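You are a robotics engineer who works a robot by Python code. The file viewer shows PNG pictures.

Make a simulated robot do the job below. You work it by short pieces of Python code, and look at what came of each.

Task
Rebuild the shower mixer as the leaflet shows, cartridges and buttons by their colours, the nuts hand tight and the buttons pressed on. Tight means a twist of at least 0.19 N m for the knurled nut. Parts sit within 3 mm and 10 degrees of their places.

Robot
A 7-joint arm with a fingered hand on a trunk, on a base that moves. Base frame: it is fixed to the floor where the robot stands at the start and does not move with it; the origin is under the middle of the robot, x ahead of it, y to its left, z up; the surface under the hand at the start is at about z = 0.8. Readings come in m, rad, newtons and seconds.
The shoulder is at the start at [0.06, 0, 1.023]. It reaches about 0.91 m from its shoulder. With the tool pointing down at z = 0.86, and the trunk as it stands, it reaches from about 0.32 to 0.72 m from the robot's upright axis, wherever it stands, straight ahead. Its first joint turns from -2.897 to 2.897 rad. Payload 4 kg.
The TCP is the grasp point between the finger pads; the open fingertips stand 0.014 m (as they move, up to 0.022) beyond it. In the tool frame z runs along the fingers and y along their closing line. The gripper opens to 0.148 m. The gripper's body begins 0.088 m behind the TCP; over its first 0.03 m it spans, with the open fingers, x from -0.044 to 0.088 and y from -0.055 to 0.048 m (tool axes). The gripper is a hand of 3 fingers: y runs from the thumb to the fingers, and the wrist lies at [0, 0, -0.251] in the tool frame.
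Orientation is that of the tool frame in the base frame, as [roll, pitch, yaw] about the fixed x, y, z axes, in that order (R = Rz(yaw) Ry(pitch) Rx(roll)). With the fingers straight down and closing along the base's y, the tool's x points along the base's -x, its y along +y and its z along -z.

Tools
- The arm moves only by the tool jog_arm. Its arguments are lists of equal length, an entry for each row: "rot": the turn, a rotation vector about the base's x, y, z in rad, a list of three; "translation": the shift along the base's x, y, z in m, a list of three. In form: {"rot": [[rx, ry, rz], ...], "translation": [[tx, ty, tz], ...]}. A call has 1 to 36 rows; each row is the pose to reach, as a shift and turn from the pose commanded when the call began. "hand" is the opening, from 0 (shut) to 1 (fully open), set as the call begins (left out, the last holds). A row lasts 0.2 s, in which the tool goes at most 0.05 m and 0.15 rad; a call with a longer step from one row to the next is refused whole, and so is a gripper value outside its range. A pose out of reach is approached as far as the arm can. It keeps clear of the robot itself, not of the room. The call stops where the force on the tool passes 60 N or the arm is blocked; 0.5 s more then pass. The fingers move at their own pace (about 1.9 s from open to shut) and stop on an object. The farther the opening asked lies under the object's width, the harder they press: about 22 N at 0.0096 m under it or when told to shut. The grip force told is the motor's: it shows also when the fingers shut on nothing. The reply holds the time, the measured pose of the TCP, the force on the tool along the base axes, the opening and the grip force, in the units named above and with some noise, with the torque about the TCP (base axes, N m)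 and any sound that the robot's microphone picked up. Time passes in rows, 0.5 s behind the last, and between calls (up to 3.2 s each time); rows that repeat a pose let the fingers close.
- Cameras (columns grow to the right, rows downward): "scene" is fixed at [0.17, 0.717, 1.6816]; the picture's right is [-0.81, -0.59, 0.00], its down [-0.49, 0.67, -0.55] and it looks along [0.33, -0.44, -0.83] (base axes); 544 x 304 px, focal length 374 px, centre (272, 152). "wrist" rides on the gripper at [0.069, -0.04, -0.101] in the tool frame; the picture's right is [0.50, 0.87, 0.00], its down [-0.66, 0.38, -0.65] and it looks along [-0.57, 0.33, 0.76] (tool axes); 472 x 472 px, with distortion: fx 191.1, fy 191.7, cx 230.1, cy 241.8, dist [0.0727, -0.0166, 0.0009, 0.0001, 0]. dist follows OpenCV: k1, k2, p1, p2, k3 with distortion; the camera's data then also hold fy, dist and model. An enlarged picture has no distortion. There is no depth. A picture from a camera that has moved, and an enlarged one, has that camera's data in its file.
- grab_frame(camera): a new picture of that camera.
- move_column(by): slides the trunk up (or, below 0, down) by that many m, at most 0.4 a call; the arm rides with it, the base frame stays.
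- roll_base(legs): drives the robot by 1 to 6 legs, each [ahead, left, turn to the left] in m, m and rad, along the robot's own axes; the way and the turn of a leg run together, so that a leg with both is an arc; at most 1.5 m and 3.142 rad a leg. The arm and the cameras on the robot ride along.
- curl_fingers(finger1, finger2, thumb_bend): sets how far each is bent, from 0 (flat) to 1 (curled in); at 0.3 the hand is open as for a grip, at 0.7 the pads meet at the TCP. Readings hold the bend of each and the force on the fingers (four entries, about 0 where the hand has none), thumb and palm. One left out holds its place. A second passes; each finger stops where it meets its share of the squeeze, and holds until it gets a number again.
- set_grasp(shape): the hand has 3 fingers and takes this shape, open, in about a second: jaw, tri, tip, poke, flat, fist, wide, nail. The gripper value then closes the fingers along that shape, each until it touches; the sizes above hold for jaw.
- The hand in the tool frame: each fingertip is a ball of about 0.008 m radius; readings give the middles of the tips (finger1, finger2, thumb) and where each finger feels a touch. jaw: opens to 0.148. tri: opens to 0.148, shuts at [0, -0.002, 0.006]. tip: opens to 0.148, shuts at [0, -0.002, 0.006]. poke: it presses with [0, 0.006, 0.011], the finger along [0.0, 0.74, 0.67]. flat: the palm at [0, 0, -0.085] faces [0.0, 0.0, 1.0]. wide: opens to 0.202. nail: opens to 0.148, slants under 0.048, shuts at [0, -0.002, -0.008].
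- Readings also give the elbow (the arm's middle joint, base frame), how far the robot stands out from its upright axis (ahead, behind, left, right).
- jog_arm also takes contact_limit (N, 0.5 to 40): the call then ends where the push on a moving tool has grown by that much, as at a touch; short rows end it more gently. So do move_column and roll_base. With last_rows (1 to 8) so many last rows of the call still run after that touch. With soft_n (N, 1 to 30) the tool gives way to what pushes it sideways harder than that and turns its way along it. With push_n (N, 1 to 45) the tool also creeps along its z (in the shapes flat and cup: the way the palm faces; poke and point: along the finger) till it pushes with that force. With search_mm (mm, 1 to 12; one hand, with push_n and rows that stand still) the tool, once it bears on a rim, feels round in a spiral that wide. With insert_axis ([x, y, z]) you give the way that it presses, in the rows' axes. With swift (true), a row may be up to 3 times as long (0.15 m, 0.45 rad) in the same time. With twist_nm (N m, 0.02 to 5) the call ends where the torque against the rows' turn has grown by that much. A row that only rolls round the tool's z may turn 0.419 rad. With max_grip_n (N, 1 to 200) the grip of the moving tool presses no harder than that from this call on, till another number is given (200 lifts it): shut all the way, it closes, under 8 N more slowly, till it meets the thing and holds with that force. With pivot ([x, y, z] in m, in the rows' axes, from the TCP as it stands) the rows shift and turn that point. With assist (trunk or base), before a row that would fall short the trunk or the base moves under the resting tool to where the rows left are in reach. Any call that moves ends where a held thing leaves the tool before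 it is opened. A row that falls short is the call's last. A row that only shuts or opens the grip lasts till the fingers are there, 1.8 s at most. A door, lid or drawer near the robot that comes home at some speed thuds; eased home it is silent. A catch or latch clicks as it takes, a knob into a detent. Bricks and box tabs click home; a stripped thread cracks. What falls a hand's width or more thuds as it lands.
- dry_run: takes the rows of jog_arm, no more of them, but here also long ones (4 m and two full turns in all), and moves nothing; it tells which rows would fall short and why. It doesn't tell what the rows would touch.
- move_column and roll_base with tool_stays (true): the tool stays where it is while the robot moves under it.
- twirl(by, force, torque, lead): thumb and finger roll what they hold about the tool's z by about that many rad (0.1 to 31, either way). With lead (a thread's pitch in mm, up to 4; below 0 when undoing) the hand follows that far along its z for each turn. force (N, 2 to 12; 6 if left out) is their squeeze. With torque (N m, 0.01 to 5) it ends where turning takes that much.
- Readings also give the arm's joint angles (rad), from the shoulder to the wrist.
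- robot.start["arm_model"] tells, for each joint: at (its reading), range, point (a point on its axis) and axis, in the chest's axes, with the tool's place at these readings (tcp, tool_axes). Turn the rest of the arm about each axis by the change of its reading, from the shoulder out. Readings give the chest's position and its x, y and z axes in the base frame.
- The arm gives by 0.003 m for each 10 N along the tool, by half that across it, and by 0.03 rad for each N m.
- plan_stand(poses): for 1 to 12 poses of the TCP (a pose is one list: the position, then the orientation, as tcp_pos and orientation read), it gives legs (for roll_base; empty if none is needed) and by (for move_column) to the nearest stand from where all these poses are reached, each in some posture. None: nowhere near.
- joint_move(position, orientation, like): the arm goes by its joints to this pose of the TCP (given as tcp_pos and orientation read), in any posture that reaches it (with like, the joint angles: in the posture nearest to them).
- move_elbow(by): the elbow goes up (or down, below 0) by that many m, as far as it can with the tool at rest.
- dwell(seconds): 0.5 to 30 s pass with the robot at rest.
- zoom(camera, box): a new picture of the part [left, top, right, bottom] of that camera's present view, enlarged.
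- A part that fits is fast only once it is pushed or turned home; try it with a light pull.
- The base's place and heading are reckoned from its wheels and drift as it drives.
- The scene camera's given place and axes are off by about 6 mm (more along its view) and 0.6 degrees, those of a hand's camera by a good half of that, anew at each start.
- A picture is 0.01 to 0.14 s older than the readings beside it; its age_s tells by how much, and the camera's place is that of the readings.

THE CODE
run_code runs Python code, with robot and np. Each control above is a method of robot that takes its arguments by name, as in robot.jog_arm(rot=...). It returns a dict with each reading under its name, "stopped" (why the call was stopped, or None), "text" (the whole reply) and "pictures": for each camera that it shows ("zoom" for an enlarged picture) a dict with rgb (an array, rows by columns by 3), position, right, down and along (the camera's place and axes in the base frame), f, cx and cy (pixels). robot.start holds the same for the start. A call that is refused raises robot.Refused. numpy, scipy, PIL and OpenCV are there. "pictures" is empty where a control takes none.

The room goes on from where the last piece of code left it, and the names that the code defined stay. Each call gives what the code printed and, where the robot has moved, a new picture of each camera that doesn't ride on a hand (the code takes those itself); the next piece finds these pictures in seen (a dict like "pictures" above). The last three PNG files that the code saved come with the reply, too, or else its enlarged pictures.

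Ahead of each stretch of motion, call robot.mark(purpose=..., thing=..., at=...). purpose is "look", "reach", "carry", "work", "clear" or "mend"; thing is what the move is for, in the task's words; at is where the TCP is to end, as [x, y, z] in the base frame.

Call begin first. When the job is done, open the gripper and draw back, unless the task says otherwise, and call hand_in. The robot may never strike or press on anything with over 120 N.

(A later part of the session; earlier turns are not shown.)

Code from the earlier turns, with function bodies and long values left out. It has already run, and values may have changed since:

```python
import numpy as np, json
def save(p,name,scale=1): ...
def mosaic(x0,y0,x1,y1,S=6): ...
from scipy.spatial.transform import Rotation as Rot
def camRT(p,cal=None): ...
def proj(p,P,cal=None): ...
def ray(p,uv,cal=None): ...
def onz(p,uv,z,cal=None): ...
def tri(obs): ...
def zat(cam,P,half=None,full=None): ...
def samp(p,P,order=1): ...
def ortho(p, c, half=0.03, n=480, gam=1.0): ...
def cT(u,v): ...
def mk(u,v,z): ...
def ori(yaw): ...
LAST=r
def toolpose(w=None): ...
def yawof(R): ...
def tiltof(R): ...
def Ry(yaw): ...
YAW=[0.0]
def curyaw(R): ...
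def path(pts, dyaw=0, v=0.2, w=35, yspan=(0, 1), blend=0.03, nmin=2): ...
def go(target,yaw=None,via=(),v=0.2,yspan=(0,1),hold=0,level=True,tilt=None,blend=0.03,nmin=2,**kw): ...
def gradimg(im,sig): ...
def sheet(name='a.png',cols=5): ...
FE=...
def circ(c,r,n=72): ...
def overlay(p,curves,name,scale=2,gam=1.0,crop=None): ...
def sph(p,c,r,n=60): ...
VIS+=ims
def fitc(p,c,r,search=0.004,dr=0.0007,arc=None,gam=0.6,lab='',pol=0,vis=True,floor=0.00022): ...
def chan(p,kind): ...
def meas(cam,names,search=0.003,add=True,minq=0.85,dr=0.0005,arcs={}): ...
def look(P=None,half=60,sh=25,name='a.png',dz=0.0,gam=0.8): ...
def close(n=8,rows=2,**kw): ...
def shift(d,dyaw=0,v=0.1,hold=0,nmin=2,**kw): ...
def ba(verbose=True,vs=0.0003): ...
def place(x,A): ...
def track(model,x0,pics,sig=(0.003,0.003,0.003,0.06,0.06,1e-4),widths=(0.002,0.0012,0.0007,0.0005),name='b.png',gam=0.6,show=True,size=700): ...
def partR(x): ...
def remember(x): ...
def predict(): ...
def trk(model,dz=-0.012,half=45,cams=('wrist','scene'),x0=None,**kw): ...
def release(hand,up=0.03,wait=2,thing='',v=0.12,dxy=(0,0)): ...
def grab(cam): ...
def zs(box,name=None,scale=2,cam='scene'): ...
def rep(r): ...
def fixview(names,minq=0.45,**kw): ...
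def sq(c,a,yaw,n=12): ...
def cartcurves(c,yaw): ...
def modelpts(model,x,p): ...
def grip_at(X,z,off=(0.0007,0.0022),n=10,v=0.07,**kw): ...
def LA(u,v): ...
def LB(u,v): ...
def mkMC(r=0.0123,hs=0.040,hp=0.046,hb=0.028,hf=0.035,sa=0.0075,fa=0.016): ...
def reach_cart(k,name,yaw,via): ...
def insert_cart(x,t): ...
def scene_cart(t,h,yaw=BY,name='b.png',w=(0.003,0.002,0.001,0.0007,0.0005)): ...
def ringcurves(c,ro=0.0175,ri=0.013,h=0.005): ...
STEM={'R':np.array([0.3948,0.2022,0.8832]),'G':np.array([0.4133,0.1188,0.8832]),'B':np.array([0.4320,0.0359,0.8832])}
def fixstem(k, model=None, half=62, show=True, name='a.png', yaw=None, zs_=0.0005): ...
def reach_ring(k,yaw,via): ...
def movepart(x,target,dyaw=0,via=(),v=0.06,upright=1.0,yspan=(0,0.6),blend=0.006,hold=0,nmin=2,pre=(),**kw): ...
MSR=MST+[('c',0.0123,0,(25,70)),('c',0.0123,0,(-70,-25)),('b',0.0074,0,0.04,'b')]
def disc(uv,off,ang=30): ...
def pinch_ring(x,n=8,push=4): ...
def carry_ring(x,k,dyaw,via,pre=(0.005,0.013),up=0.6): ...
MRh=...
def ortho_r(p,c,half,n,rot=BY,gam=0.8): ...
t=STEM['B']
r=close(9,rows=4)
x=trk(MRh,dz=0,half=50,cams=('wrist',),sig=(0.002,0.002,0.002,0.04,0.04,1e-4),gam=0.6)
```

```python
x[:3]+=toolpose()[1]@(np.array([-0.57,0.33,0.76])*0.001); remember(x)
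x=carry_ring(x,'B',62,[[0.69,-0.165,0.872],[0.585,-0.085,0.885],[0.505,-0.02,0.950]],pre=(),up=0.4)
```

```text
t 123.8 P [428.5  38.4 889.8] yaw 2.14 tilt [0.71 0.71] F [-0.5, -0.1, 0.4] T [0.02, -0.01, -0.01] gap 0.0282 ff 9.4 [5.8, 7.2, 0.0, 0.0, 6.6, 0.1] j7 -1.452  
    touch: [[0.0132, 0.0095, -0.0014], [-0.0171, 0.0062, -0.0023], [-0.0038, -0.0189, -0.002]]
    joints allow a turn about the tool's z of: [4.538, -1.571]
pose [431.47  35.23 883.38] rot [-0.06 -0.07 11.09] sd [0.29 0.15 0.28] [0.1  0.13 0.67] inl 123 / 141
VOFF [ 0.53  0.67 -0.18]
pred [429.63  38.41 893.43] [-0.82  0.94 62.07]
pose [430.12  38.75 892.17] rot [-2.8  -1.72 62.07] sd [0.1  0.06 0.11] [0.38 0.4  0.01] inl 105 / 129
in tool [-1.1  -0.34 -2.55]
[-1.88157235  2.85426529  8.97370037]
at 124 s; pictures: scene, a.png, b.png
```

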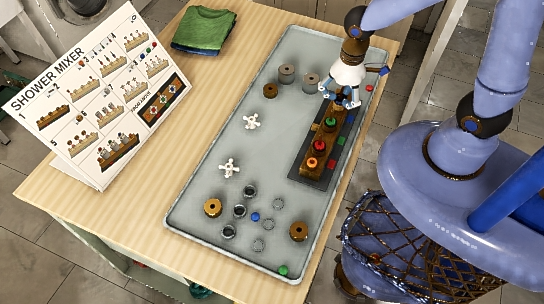

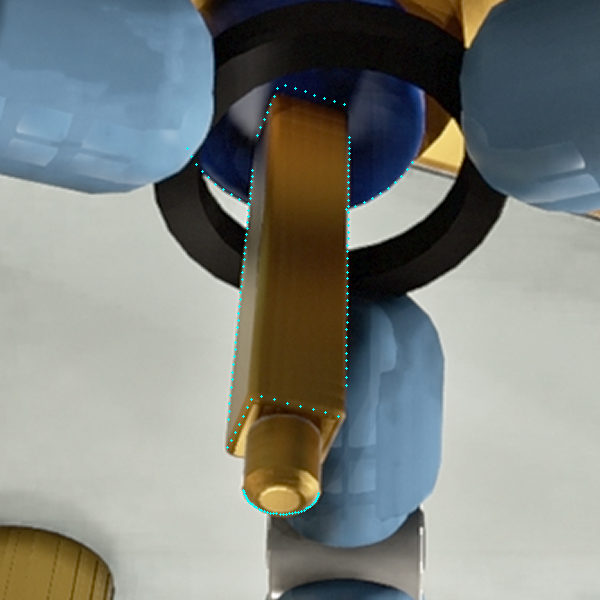

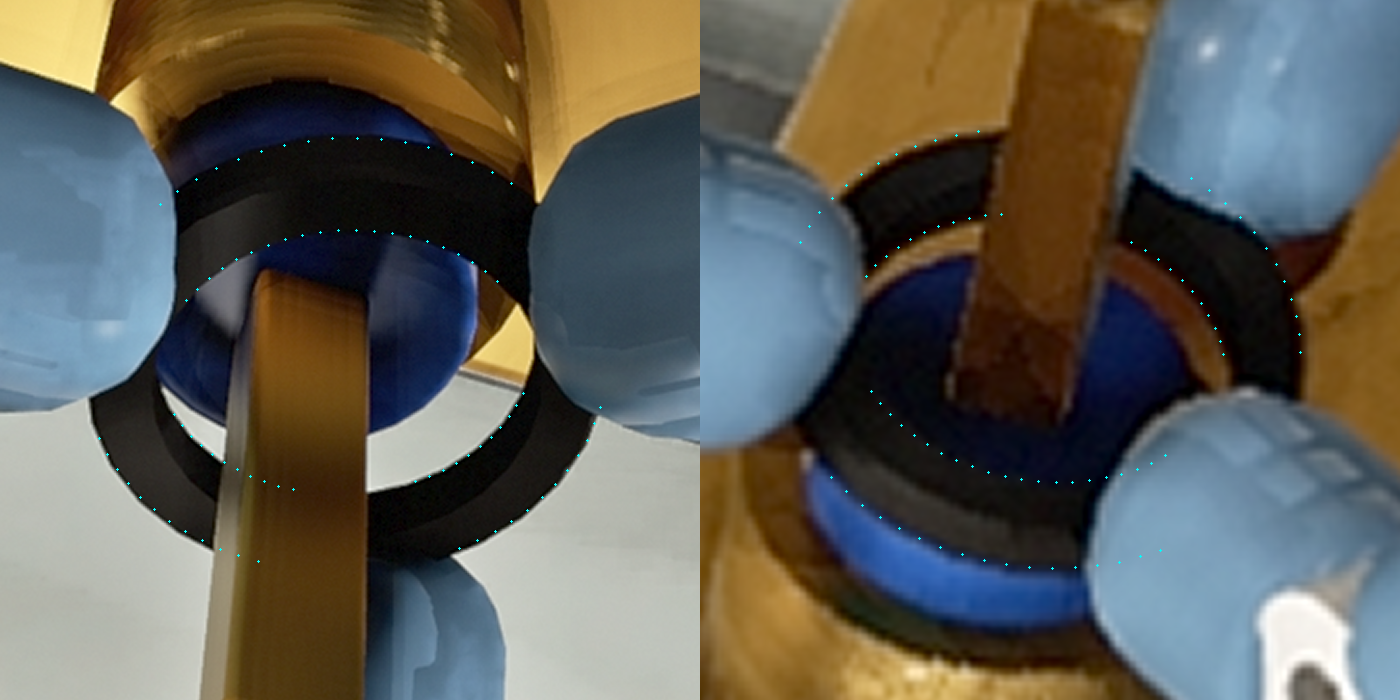

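```python
t=STEM['B']; x[3:5]*=0.5
r=movepart(x,np.r_[t[:2],0.8755],via=[np.r_[t[:2],0.889]],v=0.025,contact_limit=2.5,upright=0.5,blend=0.001,yspan=(0,0.25)); print(r['fingertips'])
_=look(P=t,half=60,sh=30,name='c.png',gam=0.6)
```

```text
t 125.0 P [431.6  36.1 885.1] yaw 2.12 tilt [0.31 1.35] F [-0.5, 0.4, -0.5] T [0.0, -0.01, -0.01] gap 0.0282 ff 8.1 [5.8, 5.7, 0.0, 0.1, 6.2, 0.0] j7 -1.475 STOP: stopped in row 3: the force on the tool changed by as much as was asked; the commanded pose now lies on the row's line, as far along as the tool got
    touch: [[0.0133, 0.0088, -0.0007], [-0.0168, 0.0064, -0.0024], [-0.0044, -0.018, -0.0023]]
    joints allow a turn about the tool's z of: [4.538, -1.571]
    stopped in row 3: the force on the tool changed by as much as was asked; the commanded pose now lies on the row's line, as far along as the tool got
[[0.0177, 0.0092, -0.0085], [-0.0186, 0.0105, -0.0078], [-0.0006, -0.0233, -0.0083]]
at 125 s; pictures: scene, c.png
```

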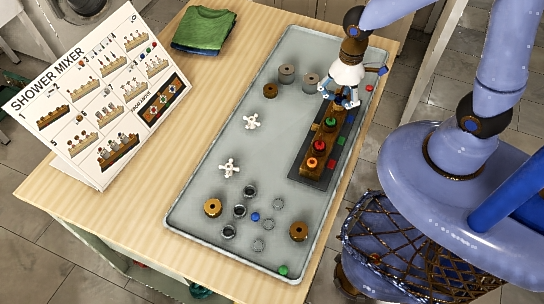

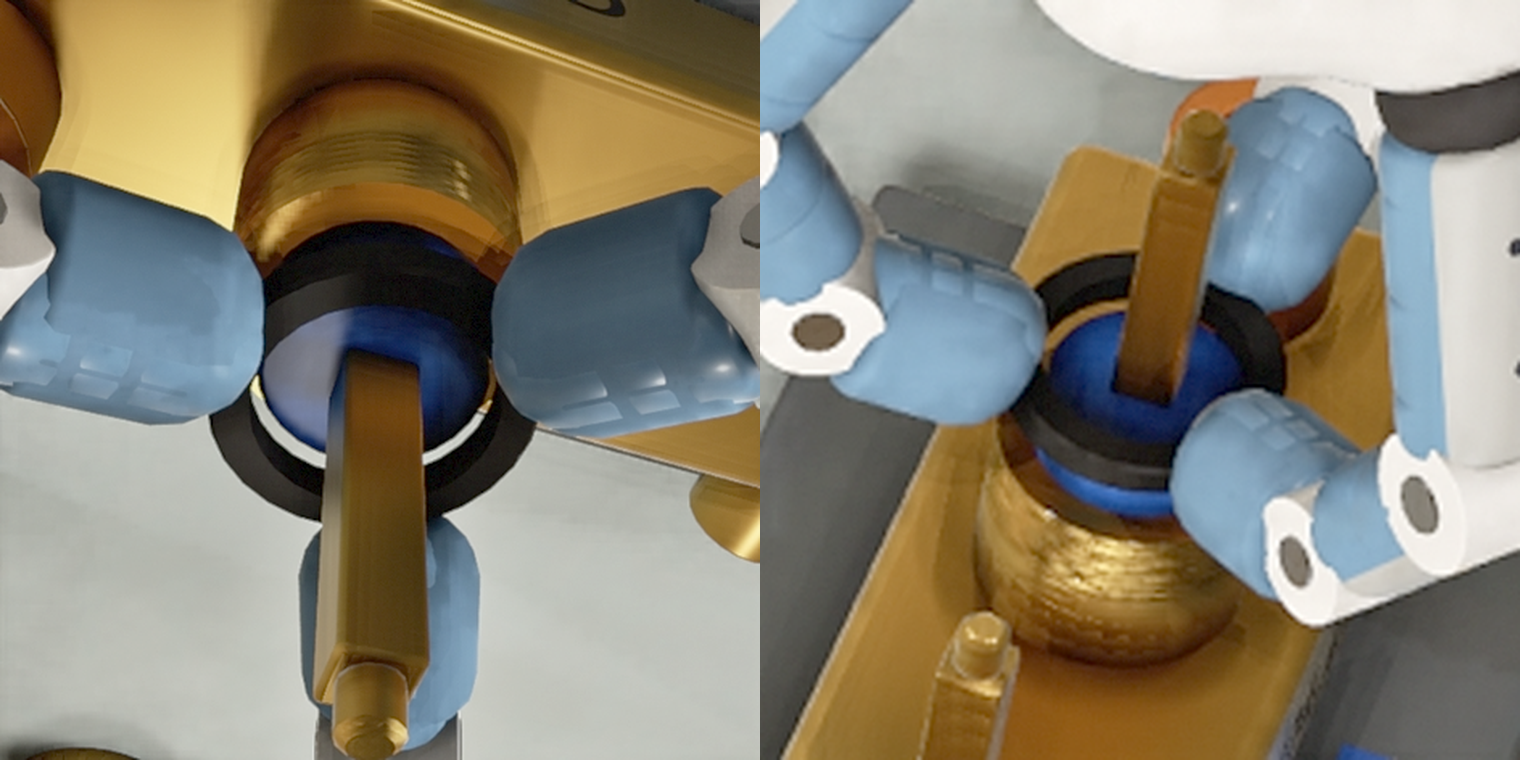

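```python
fixstem('B',MSR,show=False)
x=trk(MRh,dz=0,half=50,sig=(0.002,0.002,0.002,0.04,0.04,1e-4),widths=(0.002,0.0012,0.0007,0.0005),gam=0.6); print((x[:3]-t)*1000)
```

```text
pose [431.7   34.87 883.4 ] rot [ 0.07  0.08 11.86] sd [0.26 0.16 0.26] [0.1  0.13 0.71] inl 122 / 139
VOFF [ 0.3   1.03 -0.2 ]
pred [433.02  36.77 887.46] [-2.15 -1.32 62.06]
pose [432.72  36.72 887.56] rot [-2.88 -1.75 62.06] sd [0.09 0.06 0.11] [0.36 0.35 0.01] inl 114 / 129
in tool [-0.8  -0.38 -2.65]
[0.7241764  0.81772792 4.35512873]
at 125 s; pictures: b.png
```

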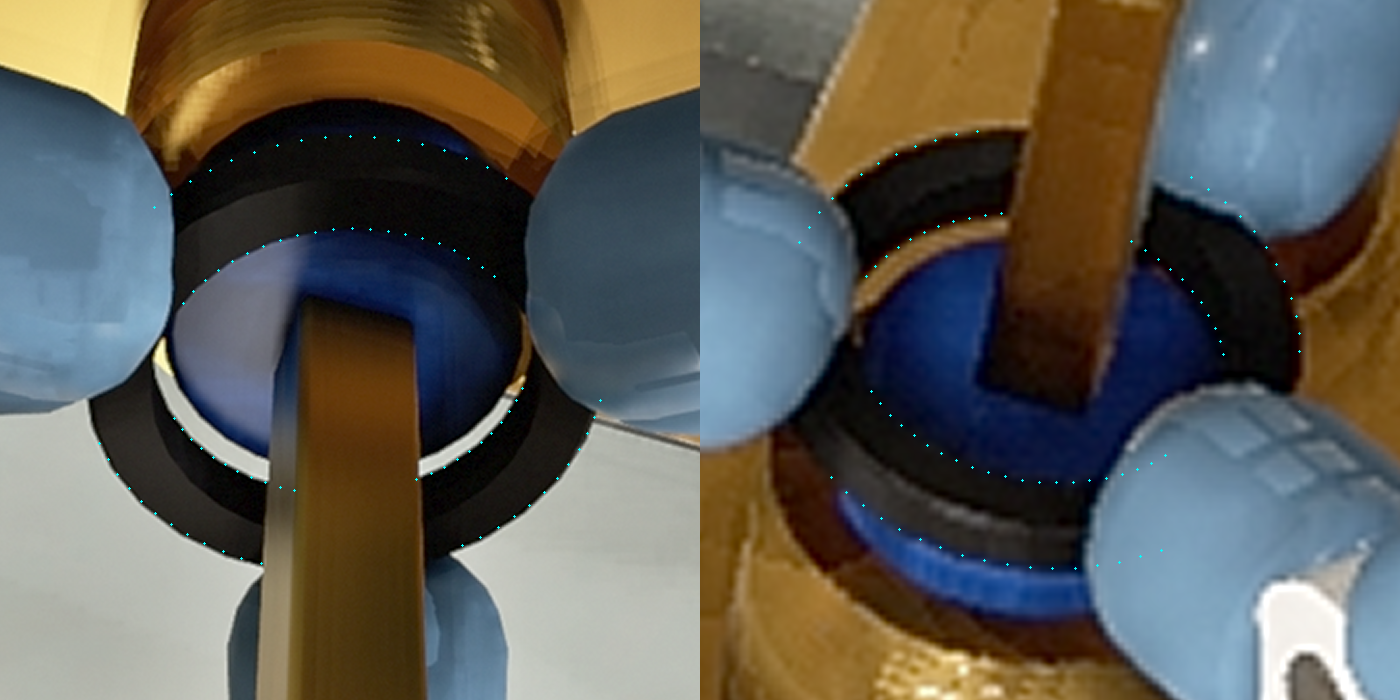

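```python
r=movepart(x,np.r_[t[:2]-[0.0002,0.0002],0.8755],via=[np.r_[t[:2]-[0.0002,0.0002],x[2]+0.0003]],v=0.015,contact_limit=2.5,upright=0.3,blend=0.0005,yspan=(0,0.2)); print(r['fingertips'])
_=look(P=t,half=60,sh=30,name='c.png',gam=0.6)
```

```text
t 126.6 P [430.5  34.6 876.8] yaw 2.19 tilt [-0.25  2.23] F [0.1, 0.1, 0.1] T [-0.01, 0.06, 0.01] gap 0.0285 ff 8.8 [6.2, 6.8, 0.0, 0.0, 6.6, 0.1] j7 -1.496 STOP: stopped in row 5: the force on the tool changed by as much as was asked; the commanded pose now lies on the row's line, as far along as the tool got
    touch: [[0.0128, 0.0083, -0.0022], [-0.0168, 0.0051, -0.0021], [-0.0042, -0.0177, -0.0026]]
    joints allow a turn about the tool's z of: [4.712, -1.571]
    stopped in row 5: the force on the tool changed by as much as was asked; the commanded pose now lies on the row's line, as far along as the tool got
[[0.018, 0.0104, -0.0091], [-0.0186, 0.0105, -0.0078], [-0.0006, -0.0233, -0.0083]]
at 127 s; pictures: scene, c.png
```

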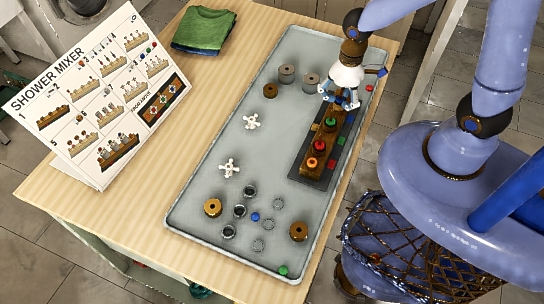

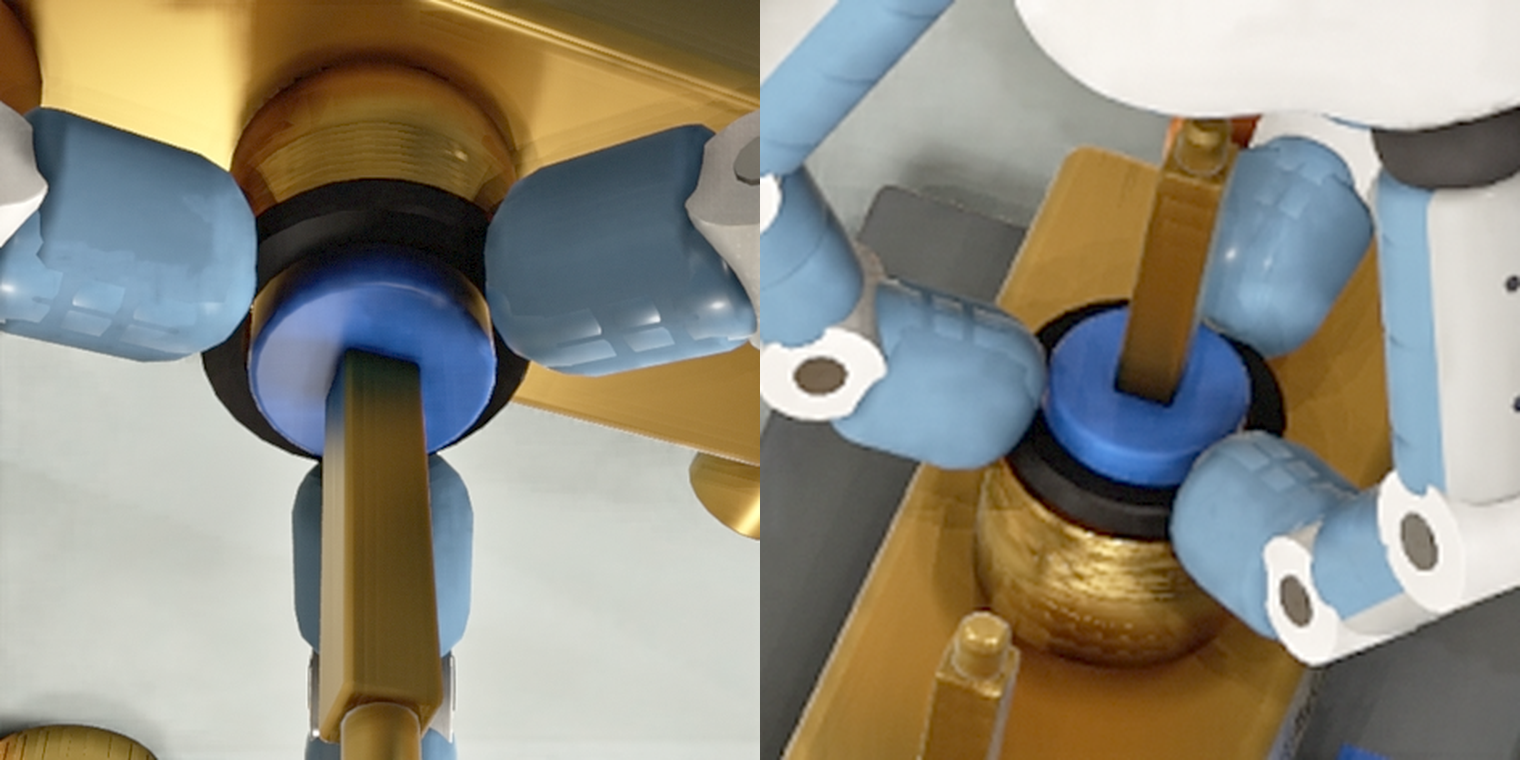

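```python
r=release(0.040/0.148,0.088,thing='rubber ring',v=0.16)
c=FE['nutA'][0]; robot.mark(purpose='reach',thing='knurled nut',at=[c[0],c[1],0.831])
r=rep(robot.set_grasp(shape='jaw'))
HNUT=0.056/0.148
r=go([c[0],c[1],0.865],yaw=42.6,via=[[0.56,0.06,0.96],[c[0],c[1],0.90]],hand=HNUT,hold=2,v=0.16,blend=0.05,max_grip_n=8); print(r['fingertips'])
m=meas('wrist',['nutA'],minq=0.8); VIS.clear(); X=m['nutA']['X']
p=zat('wrist',X-[0,0,0.008],45)
overlay(p,[circ(X,0.0066),circ(X,0.021),circ(X-[0,0,0.001],0.022),circ(X-[0,0,0.0225],0.022)],'a.png')
save(zat('scene',STEM['B'],25),'c.png',2)
```

```text
t 128.9 P [432.3  35.3 963.6] yaw 2.08 tilt [-0.16  2.05] F [-0.6, 0.0, 0.2] T [0.0, 0.01, -0.02] gap 0.039 ff 0.1 [0.0, 0.0, 0.0, 0.0, 0.0, 0.0] j7 -1.552  
    joints allow a turn about the tool's z of: [4.538, -1.396]
t 129.8 P [432.   35.4 963.8] yaw 2.09 tilt [-0.23  2.05] F [0.9, -0.1, 0.7] T [0.03, -0.02, -0.01] gap 0.1426 ff 0.1 [0.0, 0.1, 0.0, 0.0, 0.1, 0.1] j7 -1.55  
t 132.4 P [645.4  79.1 865.5] yaw 42.47 tilt [-0.44  0.32] F [0.6, -0.5, 0.5] T [0.02, -0.01, -0.03] gap 0.0552 ff 0.2 [0.0, 0.0, 0.0, 0.0, 0.0, 0.0] j7 -1.984  
    mean force: [0.12, -0.08, -0.27]
    joints allow a turn about the tool's z of: [5.76, -1.396]
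[[0.0311, 0.0182, 0.006], [-0.0306, 0.0176, 0.0062], [-0.0005, -0.0365, 0.0055]]
wrist nutA [645.59  79.63 826.58] d 13.56 q 0.88 dev [0.24 0.79]
at 132 s; pictures: scene, a.png, c.png
```

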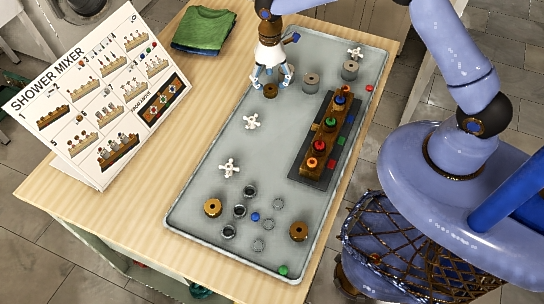

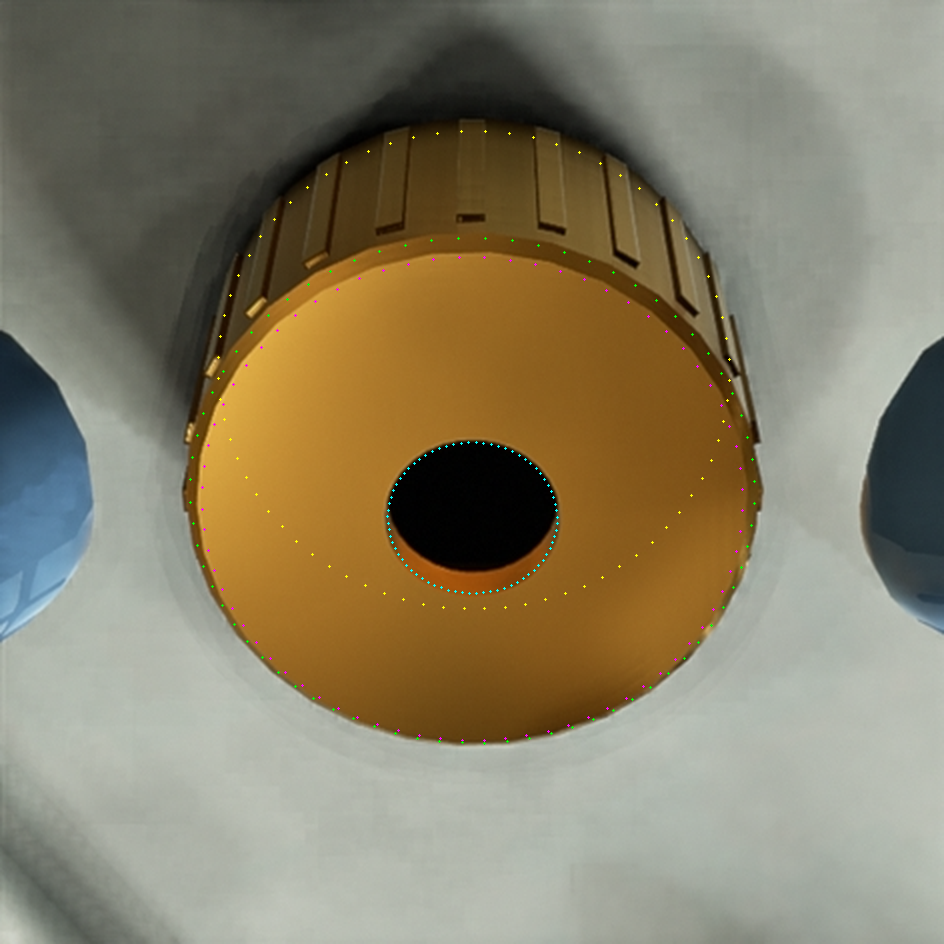

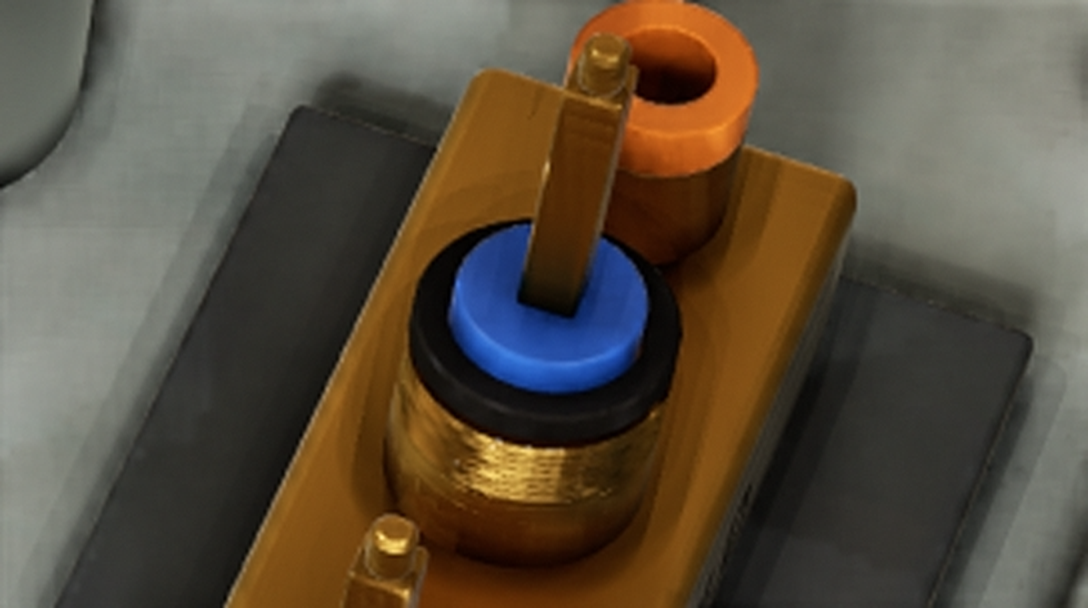

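```python
MN=[('c',0.00665,0,'all'),('c',0.0212,0,(-85,-20)),('c',0.0212,0,(20,85)),('c',0.0212,0,(135,225)),('c',0.0223,-0.023,(140,220))]
x=trk(MN,dz=-0.008,half=45,x0=np.r_[X,0,0,0],cams=('wrist',),sig=(0.002,0.002,0.001,0.002,0.002,1e-4),show=False)
r=grip_at(x,x[2]+0.0025,off=(0.0003,0.0008),n=8)
x=trk(MN,dz=-0.006,half=60,x0=x,cams=('wrist',),sig=(0.002,0.002,0.001,0.01,0.01,1e-4),widths=(0.003,0.002,0.0012,0.0007,0.0005),name='a.png')
```

```text
pred [645.59  79.63 826.58] [0. 0. 0.]
pose [645.3   78.76 828.33] rot [-0.01  0.    0.  ] sd [0.06 0.13 0.26] [0.1  0.11 0.01] inl 111 / 128
in tool [ 0.24 -0.49 37.12]
t 133.3 P [645.1  77.4 830.9] yaw 42.39 tilt [ 0.38 -0.25] F [-0.5, 0.0, -0.3] T [-0.01, -0.01, 0.01] gap 0.0552 ff 0.1 [0.0, 0.0, 0.0, 0.0, 0.0, 0.1] j7 -1.963  
    joints allow a turn about the tool's z of: [5.76, -1.396]
t 134.6 P [644.9  77.4 830.9] yaw 42.36 tilt [ 0.41 -0.24] F [-0.6, -0.6, 0.4] T [0.03, 0.0, -0.01] gap 0.04 ff 7.6 [5.7, 6.4, 0.1, 0.0, 6.1, 0.1] j7 -1.962  
    mean force: [0.3, -0.22, 0.0]
    touch: [[0.0199, 0.0125, 0.005], [-0.0189, 0.0128, 0.0061], [0.0003, -0.021, 0.006]]
    joints allow a turn about the tool's z of: [5.76, -1.396]
[[0.025, 0.0148, 0.0045], [-0.0248, 0.0138, 0.0062], [-0.0001, -0.0263, 0.0061]]
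pred [645.3   78.76 828.33] [-0.01  0.    0.  ]
pose [643.02  78.36 828.31] rot [-0.34  0.21 -0.  ] sd [0.06 0.12 0.19] [0.22 0.3  0.01] inl 117 / 126
in tool [0.75 1.97 2.53]
at 135 s; pictures: scene, a.png
```

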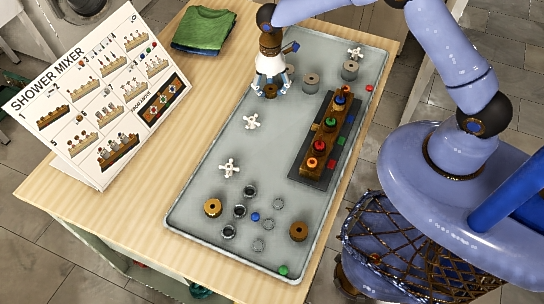

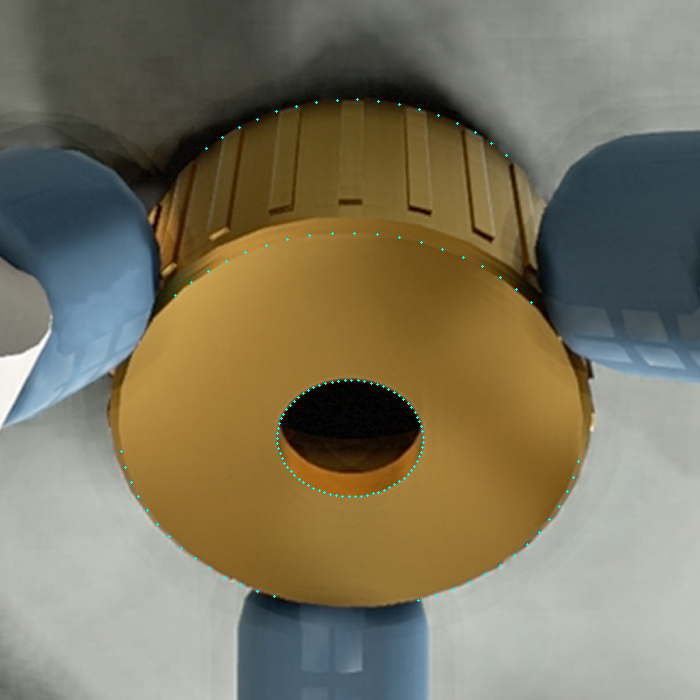

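```python
t=STEM['B']; robot.mark(purpose='carry',thing='knurled nut',at=[t[0],t[1],0.897])
r=movepart(x,np.r_[t[:2],0.9385],dyaw=-12,via=[x[:3]+[0,0,0.06],[0.53,0.055,0.964],np.r_[t[:2],0.966]],v=0.18,blend=0.02,yspan=(0.1,0.7),hold=1,upright=0.5)
a,b=look(P=np.r_[t[:2],0.915],half=70,sh=45)
```

```text
t 136.9 P [432.7  35.1 940.9] yaw 30.67 tilt [0.33 0.1 ] F [-0.6, 0.8, -1.6] T [0.02, -0.05, 0.03] gap 0.0389 ff 7.7 [7.2, 7.4, 0.0, 0.1, 6.2, 0.0] j7 -1.983  
    touch: [[0.0204, 0.013, 0.0056], [-0.0209, 0.0134, 0.0064], [0.001, -0.0205, 0.0058]]
    joints allow a turn about the tool's z of: [4.887, -1.047]
at 137 s; pictures: scene, a.png
```

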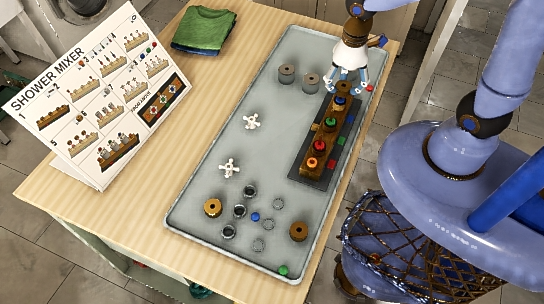

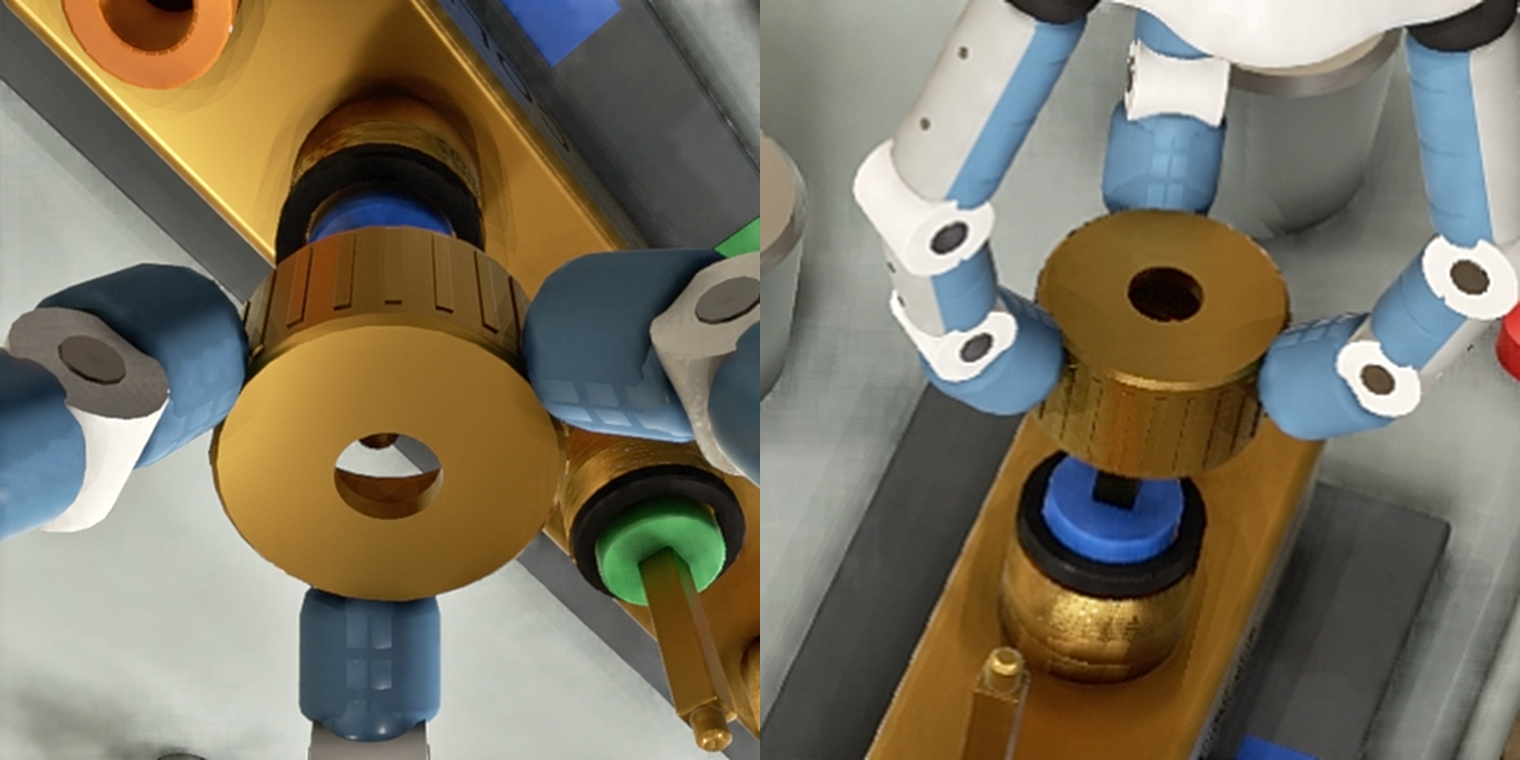

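```python
fixstem('G',MSR,half=45,name='c.png')
x=trk(MN,dz=-0.008,half=62,sig=(0.002,0.002,0.002,0.03,0.03,1e-4),widths=(0.002,0.0012,0.0007,0.0005)); print((x[:3]-t)*1000)
p=zat('wrist',t+[0,0,0.03],60); overlay(p,[circ(t+[0,0,0.0457],0.0028,30),circ(t,0.0123),circ(x[:3],0.00665)],'a.png')
```

```text
pose [412.64 118.67 882.71] rot [ 0.1  -0.12 13.07] sd [0.07 0.43 0.36] [0.13 0.09 0.69] inl 133 / 145
VOFF [0.66 0.13 0.49]
pred [431.7   36.58 938.8 ] [  0.12   0.29 -11.68]
pose [431.4   36.98 938.29] rot [ -0.34   0.26 -11.68] sd [0.05 0.05 0.07] [0.22 0.31 0.01] inl 166 / 208
in tool [0.81 2.47 3.05]
[-0.60118529  1.078456   55.0861117 ]
at 137 s; pictures: c.png, b.png, a.png
```

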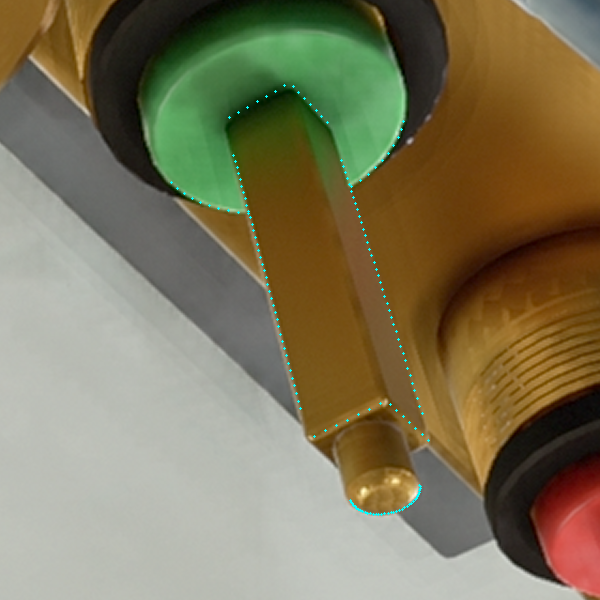

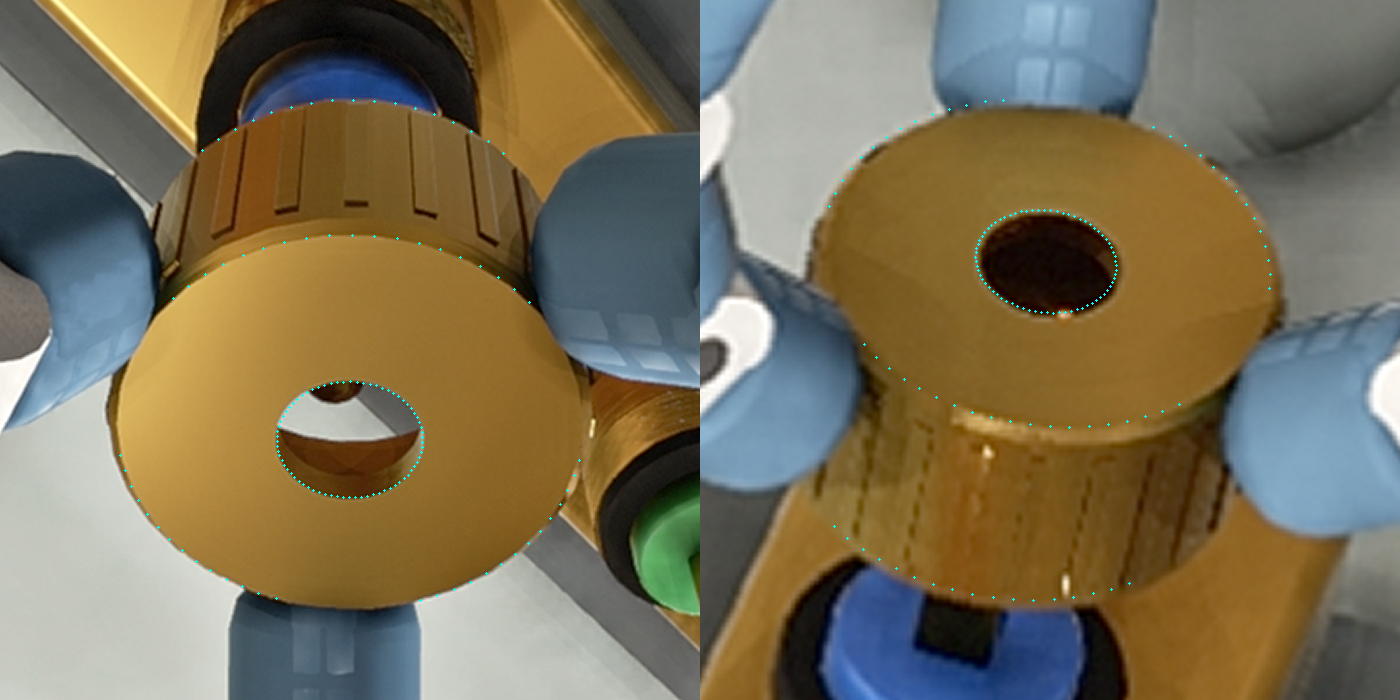

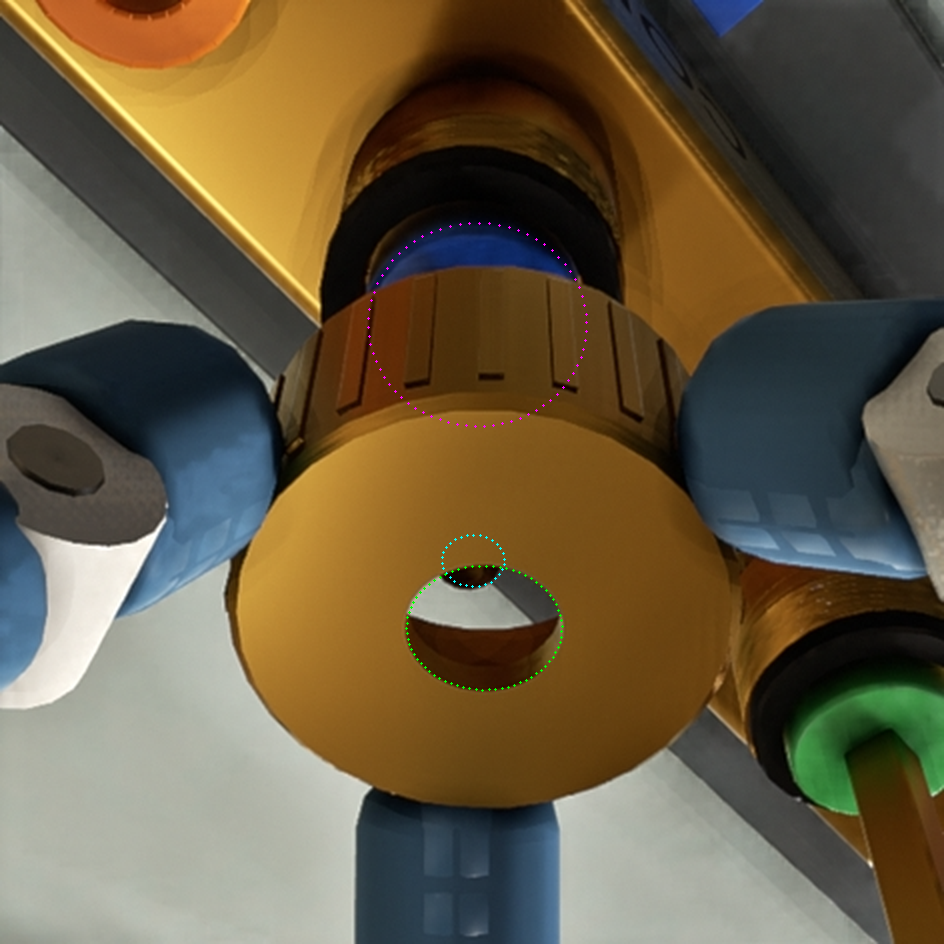

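```python
r=movepart(x,np.r_[t[:2],0.9035],dyaw=48,via=[np.r_[t[:2],0.935]],v=0.025,contact_limit=3,upright=0,blend=0.001,yspan=(0.4,1.0))
fixstem('B',[('b',0.0074,0.024,0.040,'v'),('b',0.0074,0,0.0403,'t'),('c',0.0028,0.0457,'far')],half=55,name='c.png')
x=trk(MN,dz=-0.008,half=62,sig=(0.002,0.002,0.002,0.03,0.03,1e-4),widths=(0.002,0.0012,0.0007,0.0005)); print((x[:3]-t)*1000)
```

```text
t 140.1 P [435.2  37.3 906.7] yaw 78.35 tilt [0.09 0.38] F [0.9, 0.0, -1.2] T [0.0, 0.0, 0.0] gap 0.0391 ff 7.6 [8.1, 8.2, 0.0, 0.0, 5.9, 0.0] j7 -2.772  
    touch: [[0.0198, 0.0141, 0.005], [-0.0196, 0.0131, 0.0066], [0.0012, -0.0198, 0.0063]]
    joints allow a turn about the tool's z of: [5.76, -0.175]
pose [432.5   35.22 883.46] rot [ 0.   -0.02 11.39] sd [0.18 0.44 0.43] [0.17 0.15 0.75] inl 57 / 72
VOFF [-0.5   0.68 -0.26]
pred [432.1   37.72 903.36] [-3.5e-01 -2.0e-02  3.6e+01]
pose [431.58  37.48 903.85] rot [-0.92  0.4  36.  ] sd [0.05 0.07 0.11] [0.23 0.36 0.01] inl 124 / 150
in tool [1.16 2.92 2.55]
[-0.41520085  1.5750868  20.64964327]
at 140 s; pictures: scene, c.png, b.png
```

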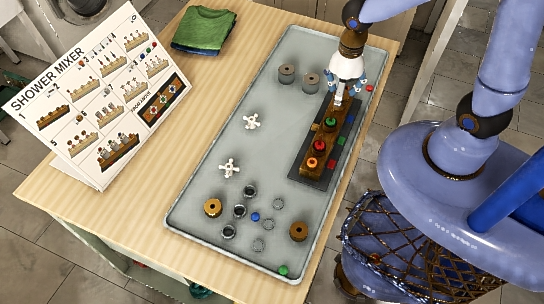

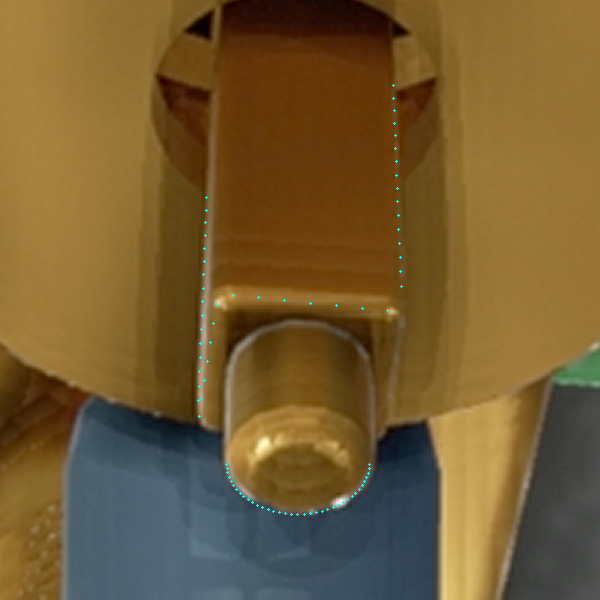

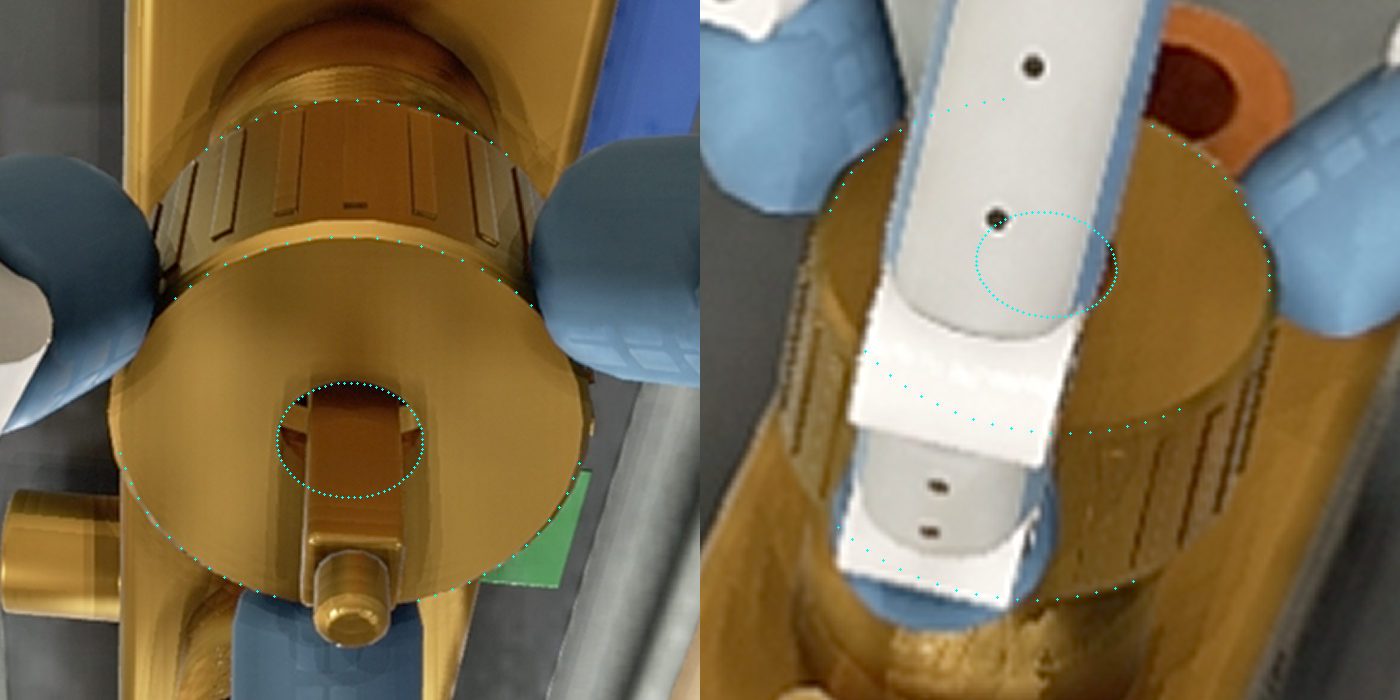

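```python
r=movepart(x,np.r_[t[:2],0.885],via=[np.r_[t[:2],0.9025]],v=0.02,contact_limit=3,upright=0.6,blend=0.001,yspan=(0,0.2))
MSU=[('b',0.0074,0.024,0.040,'v'),('b',0.0074,0,0.0403,'t'),('c',0.0028,0.0457,'far')]
def nutstate(k,cams=('wrist',),show=True):
    fixstem(k,MSU,half=70,show=False)
    x=trk(MN,dz=-0.008,half=62,cams=cams,sig=(0.002,0.002,0.002,0.03,0.03,1e-4),widths=(0.002,0.0012,0.0007,0.0005),show=show); print('nut rel',((x[:3]-STEM[k])*1000).round(2)); return x
x=nutstate('B')
```

```text
t 141.6 P [434.4  34.2 894.9] yaw 78.42 tilt [0.53 0.59] F [1.3, 1.0, -0.3] T [0.01, 0.0, 0.01] gap 0.0385 ff 8.1 [8.3, 8.9, 0.0, 0.0, 5.4, 0.0] j7 -2.768 STOP: stopped in row 5: the force on the tool changed by as much as was asked; the commanded pose now lies on the row's line, as far along as the tool got
    touch: [[0.0194, 0.0143, 0.0062], [-0.0192, 0.0137, 0.0064], [0.0014, -0.0186, 0.0058]]
    joints allow a turn about the tool's z of: [5.934, -0.175]
    stopped in row 5: the force on the tool changed by as much as was asked; the commanded pose now lies on the row's line, as far along as the tool got
pose [430.37  34.7  883.02] rot [ 1.000e-02 -2.000e-02  1.341e+01] sd [0.2  0.5  0.41] [0.17 0.17 0.94] inl 30 / 47
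VOFF [1.63 1.2  0.18]
pred [433.    34.83 892.45] [-7.200e-01 -3.000e-02  3.607e+01]
pose [432.72  35.04 892.38] rot [-0.64 -0.1  36.07] sd [0.06 0.13 0.21] [0.23 0.36 0.01] inl 107 / 118
in tool [1.01 3.25 2.62]
nut rel [ 0.72 -0.86  9.18]
at 142 s; pictures: scene, b.png
```

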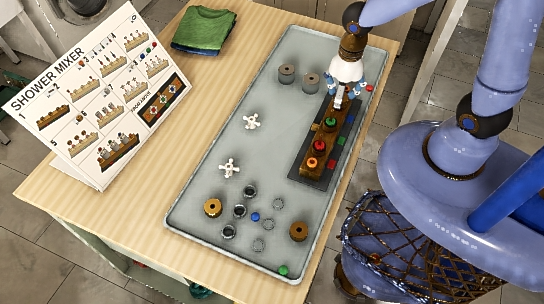

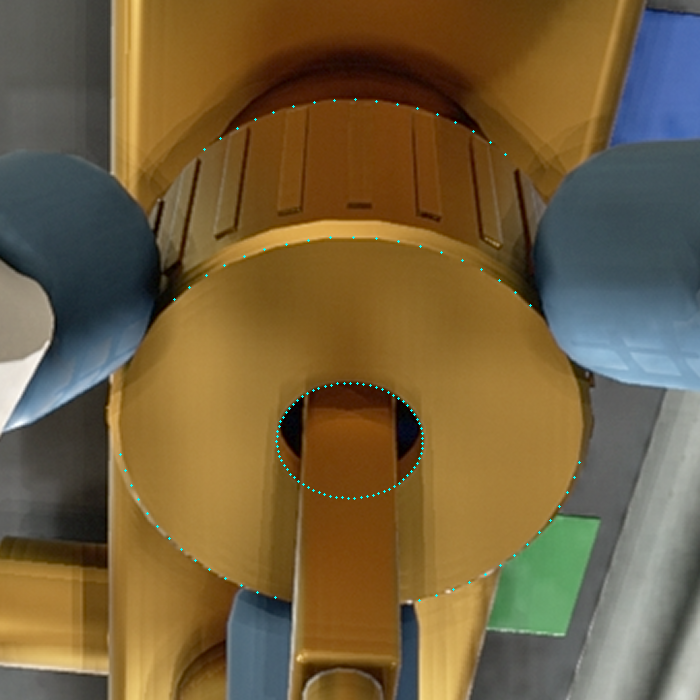

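```python
robot.mark(purpose='work',thing='knurled nut',at=[t[0],t[1],0.889])
def screw(k,ang,piv,step=0.3,push=3,tw=0.15,**kw):
    P,R=toolpose(); y0=curyaw(R); n=int(np.ceil(abs(ang)/step))+1
    w=np.ones(n); 
    if n>3: w[0]=w[-1]=0.5
    a=-ang*np.cumsum(w)/w.sum(); d=-np.r_[piv[:2],0]
    rot=[[0,0,float(q)] for q in a]; tr=[list(map(float,Rot.from_rotvec([0,0,q]).apply(d)-d)) for q in a]
    args=dict(rot=rot,translation=tr,twist_nm=tw,**kw)
    if push: args['push_n']=push
    j0=LAST['joint angles'][6]; r=robot.jog_arm(**args); YAW[0]=y0-np.degrees(r['joint angles'][6]-j0); r=rep(r); print('turned',round(y0-YAW[0],1)); return r
P,R=toolpose(); piv=(t+x[:3])/2-P; print(piv)
try:
    r=screw('B',5.5,piv,step=0.28)
    x=nutstate('B')
except robot.Refused as e: print('refused',e)
```

```text
[-0.00371593  0.00011781 -0.00724378]
t 146.3 P [431.7  36.9 893.4] yaw -236.73 tilt [-0.29  1.04] F [0.8, 1.1, 1.7] T [0.0, 0.02, 0.0] gap 0.039 ff 8.3 [7.8, 8.2, 0.1, 0.1, 6.3, 0.0] j7 2.621  
    touch: [[0.02, 0.0133, 0.0061], [-0.0182, 0.0133, 0.005], [-0.0006, -0.0202, 0.0054]]
    joints allow a turn about the tool's z of: [0.349, -5.76]
turned 315.2
pose [430.34  34.62 883.55] rot [-5.000e-02  1.000e-02  1.289e+01] sd [0.41 0.23 0.35] [0.16 0.17 1.09] inl 48 / 64
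VOFF [ 1.66  1.28 -0.35]
pred [431.23  35.62 890.43] [-0.14 -0.28 80.91]
pose [432.25  36.02 891.  ] rot [-0.69 -0.49 80.91] sd [0.12 0.07 0.2 ] [0.34 0.25 0.01] inl 102 / 112
in tool [1.23 2.17 2.04]
nut rel [0.25 0.12 7.8 ]
at 146 s; pictures: scene, b.png
```

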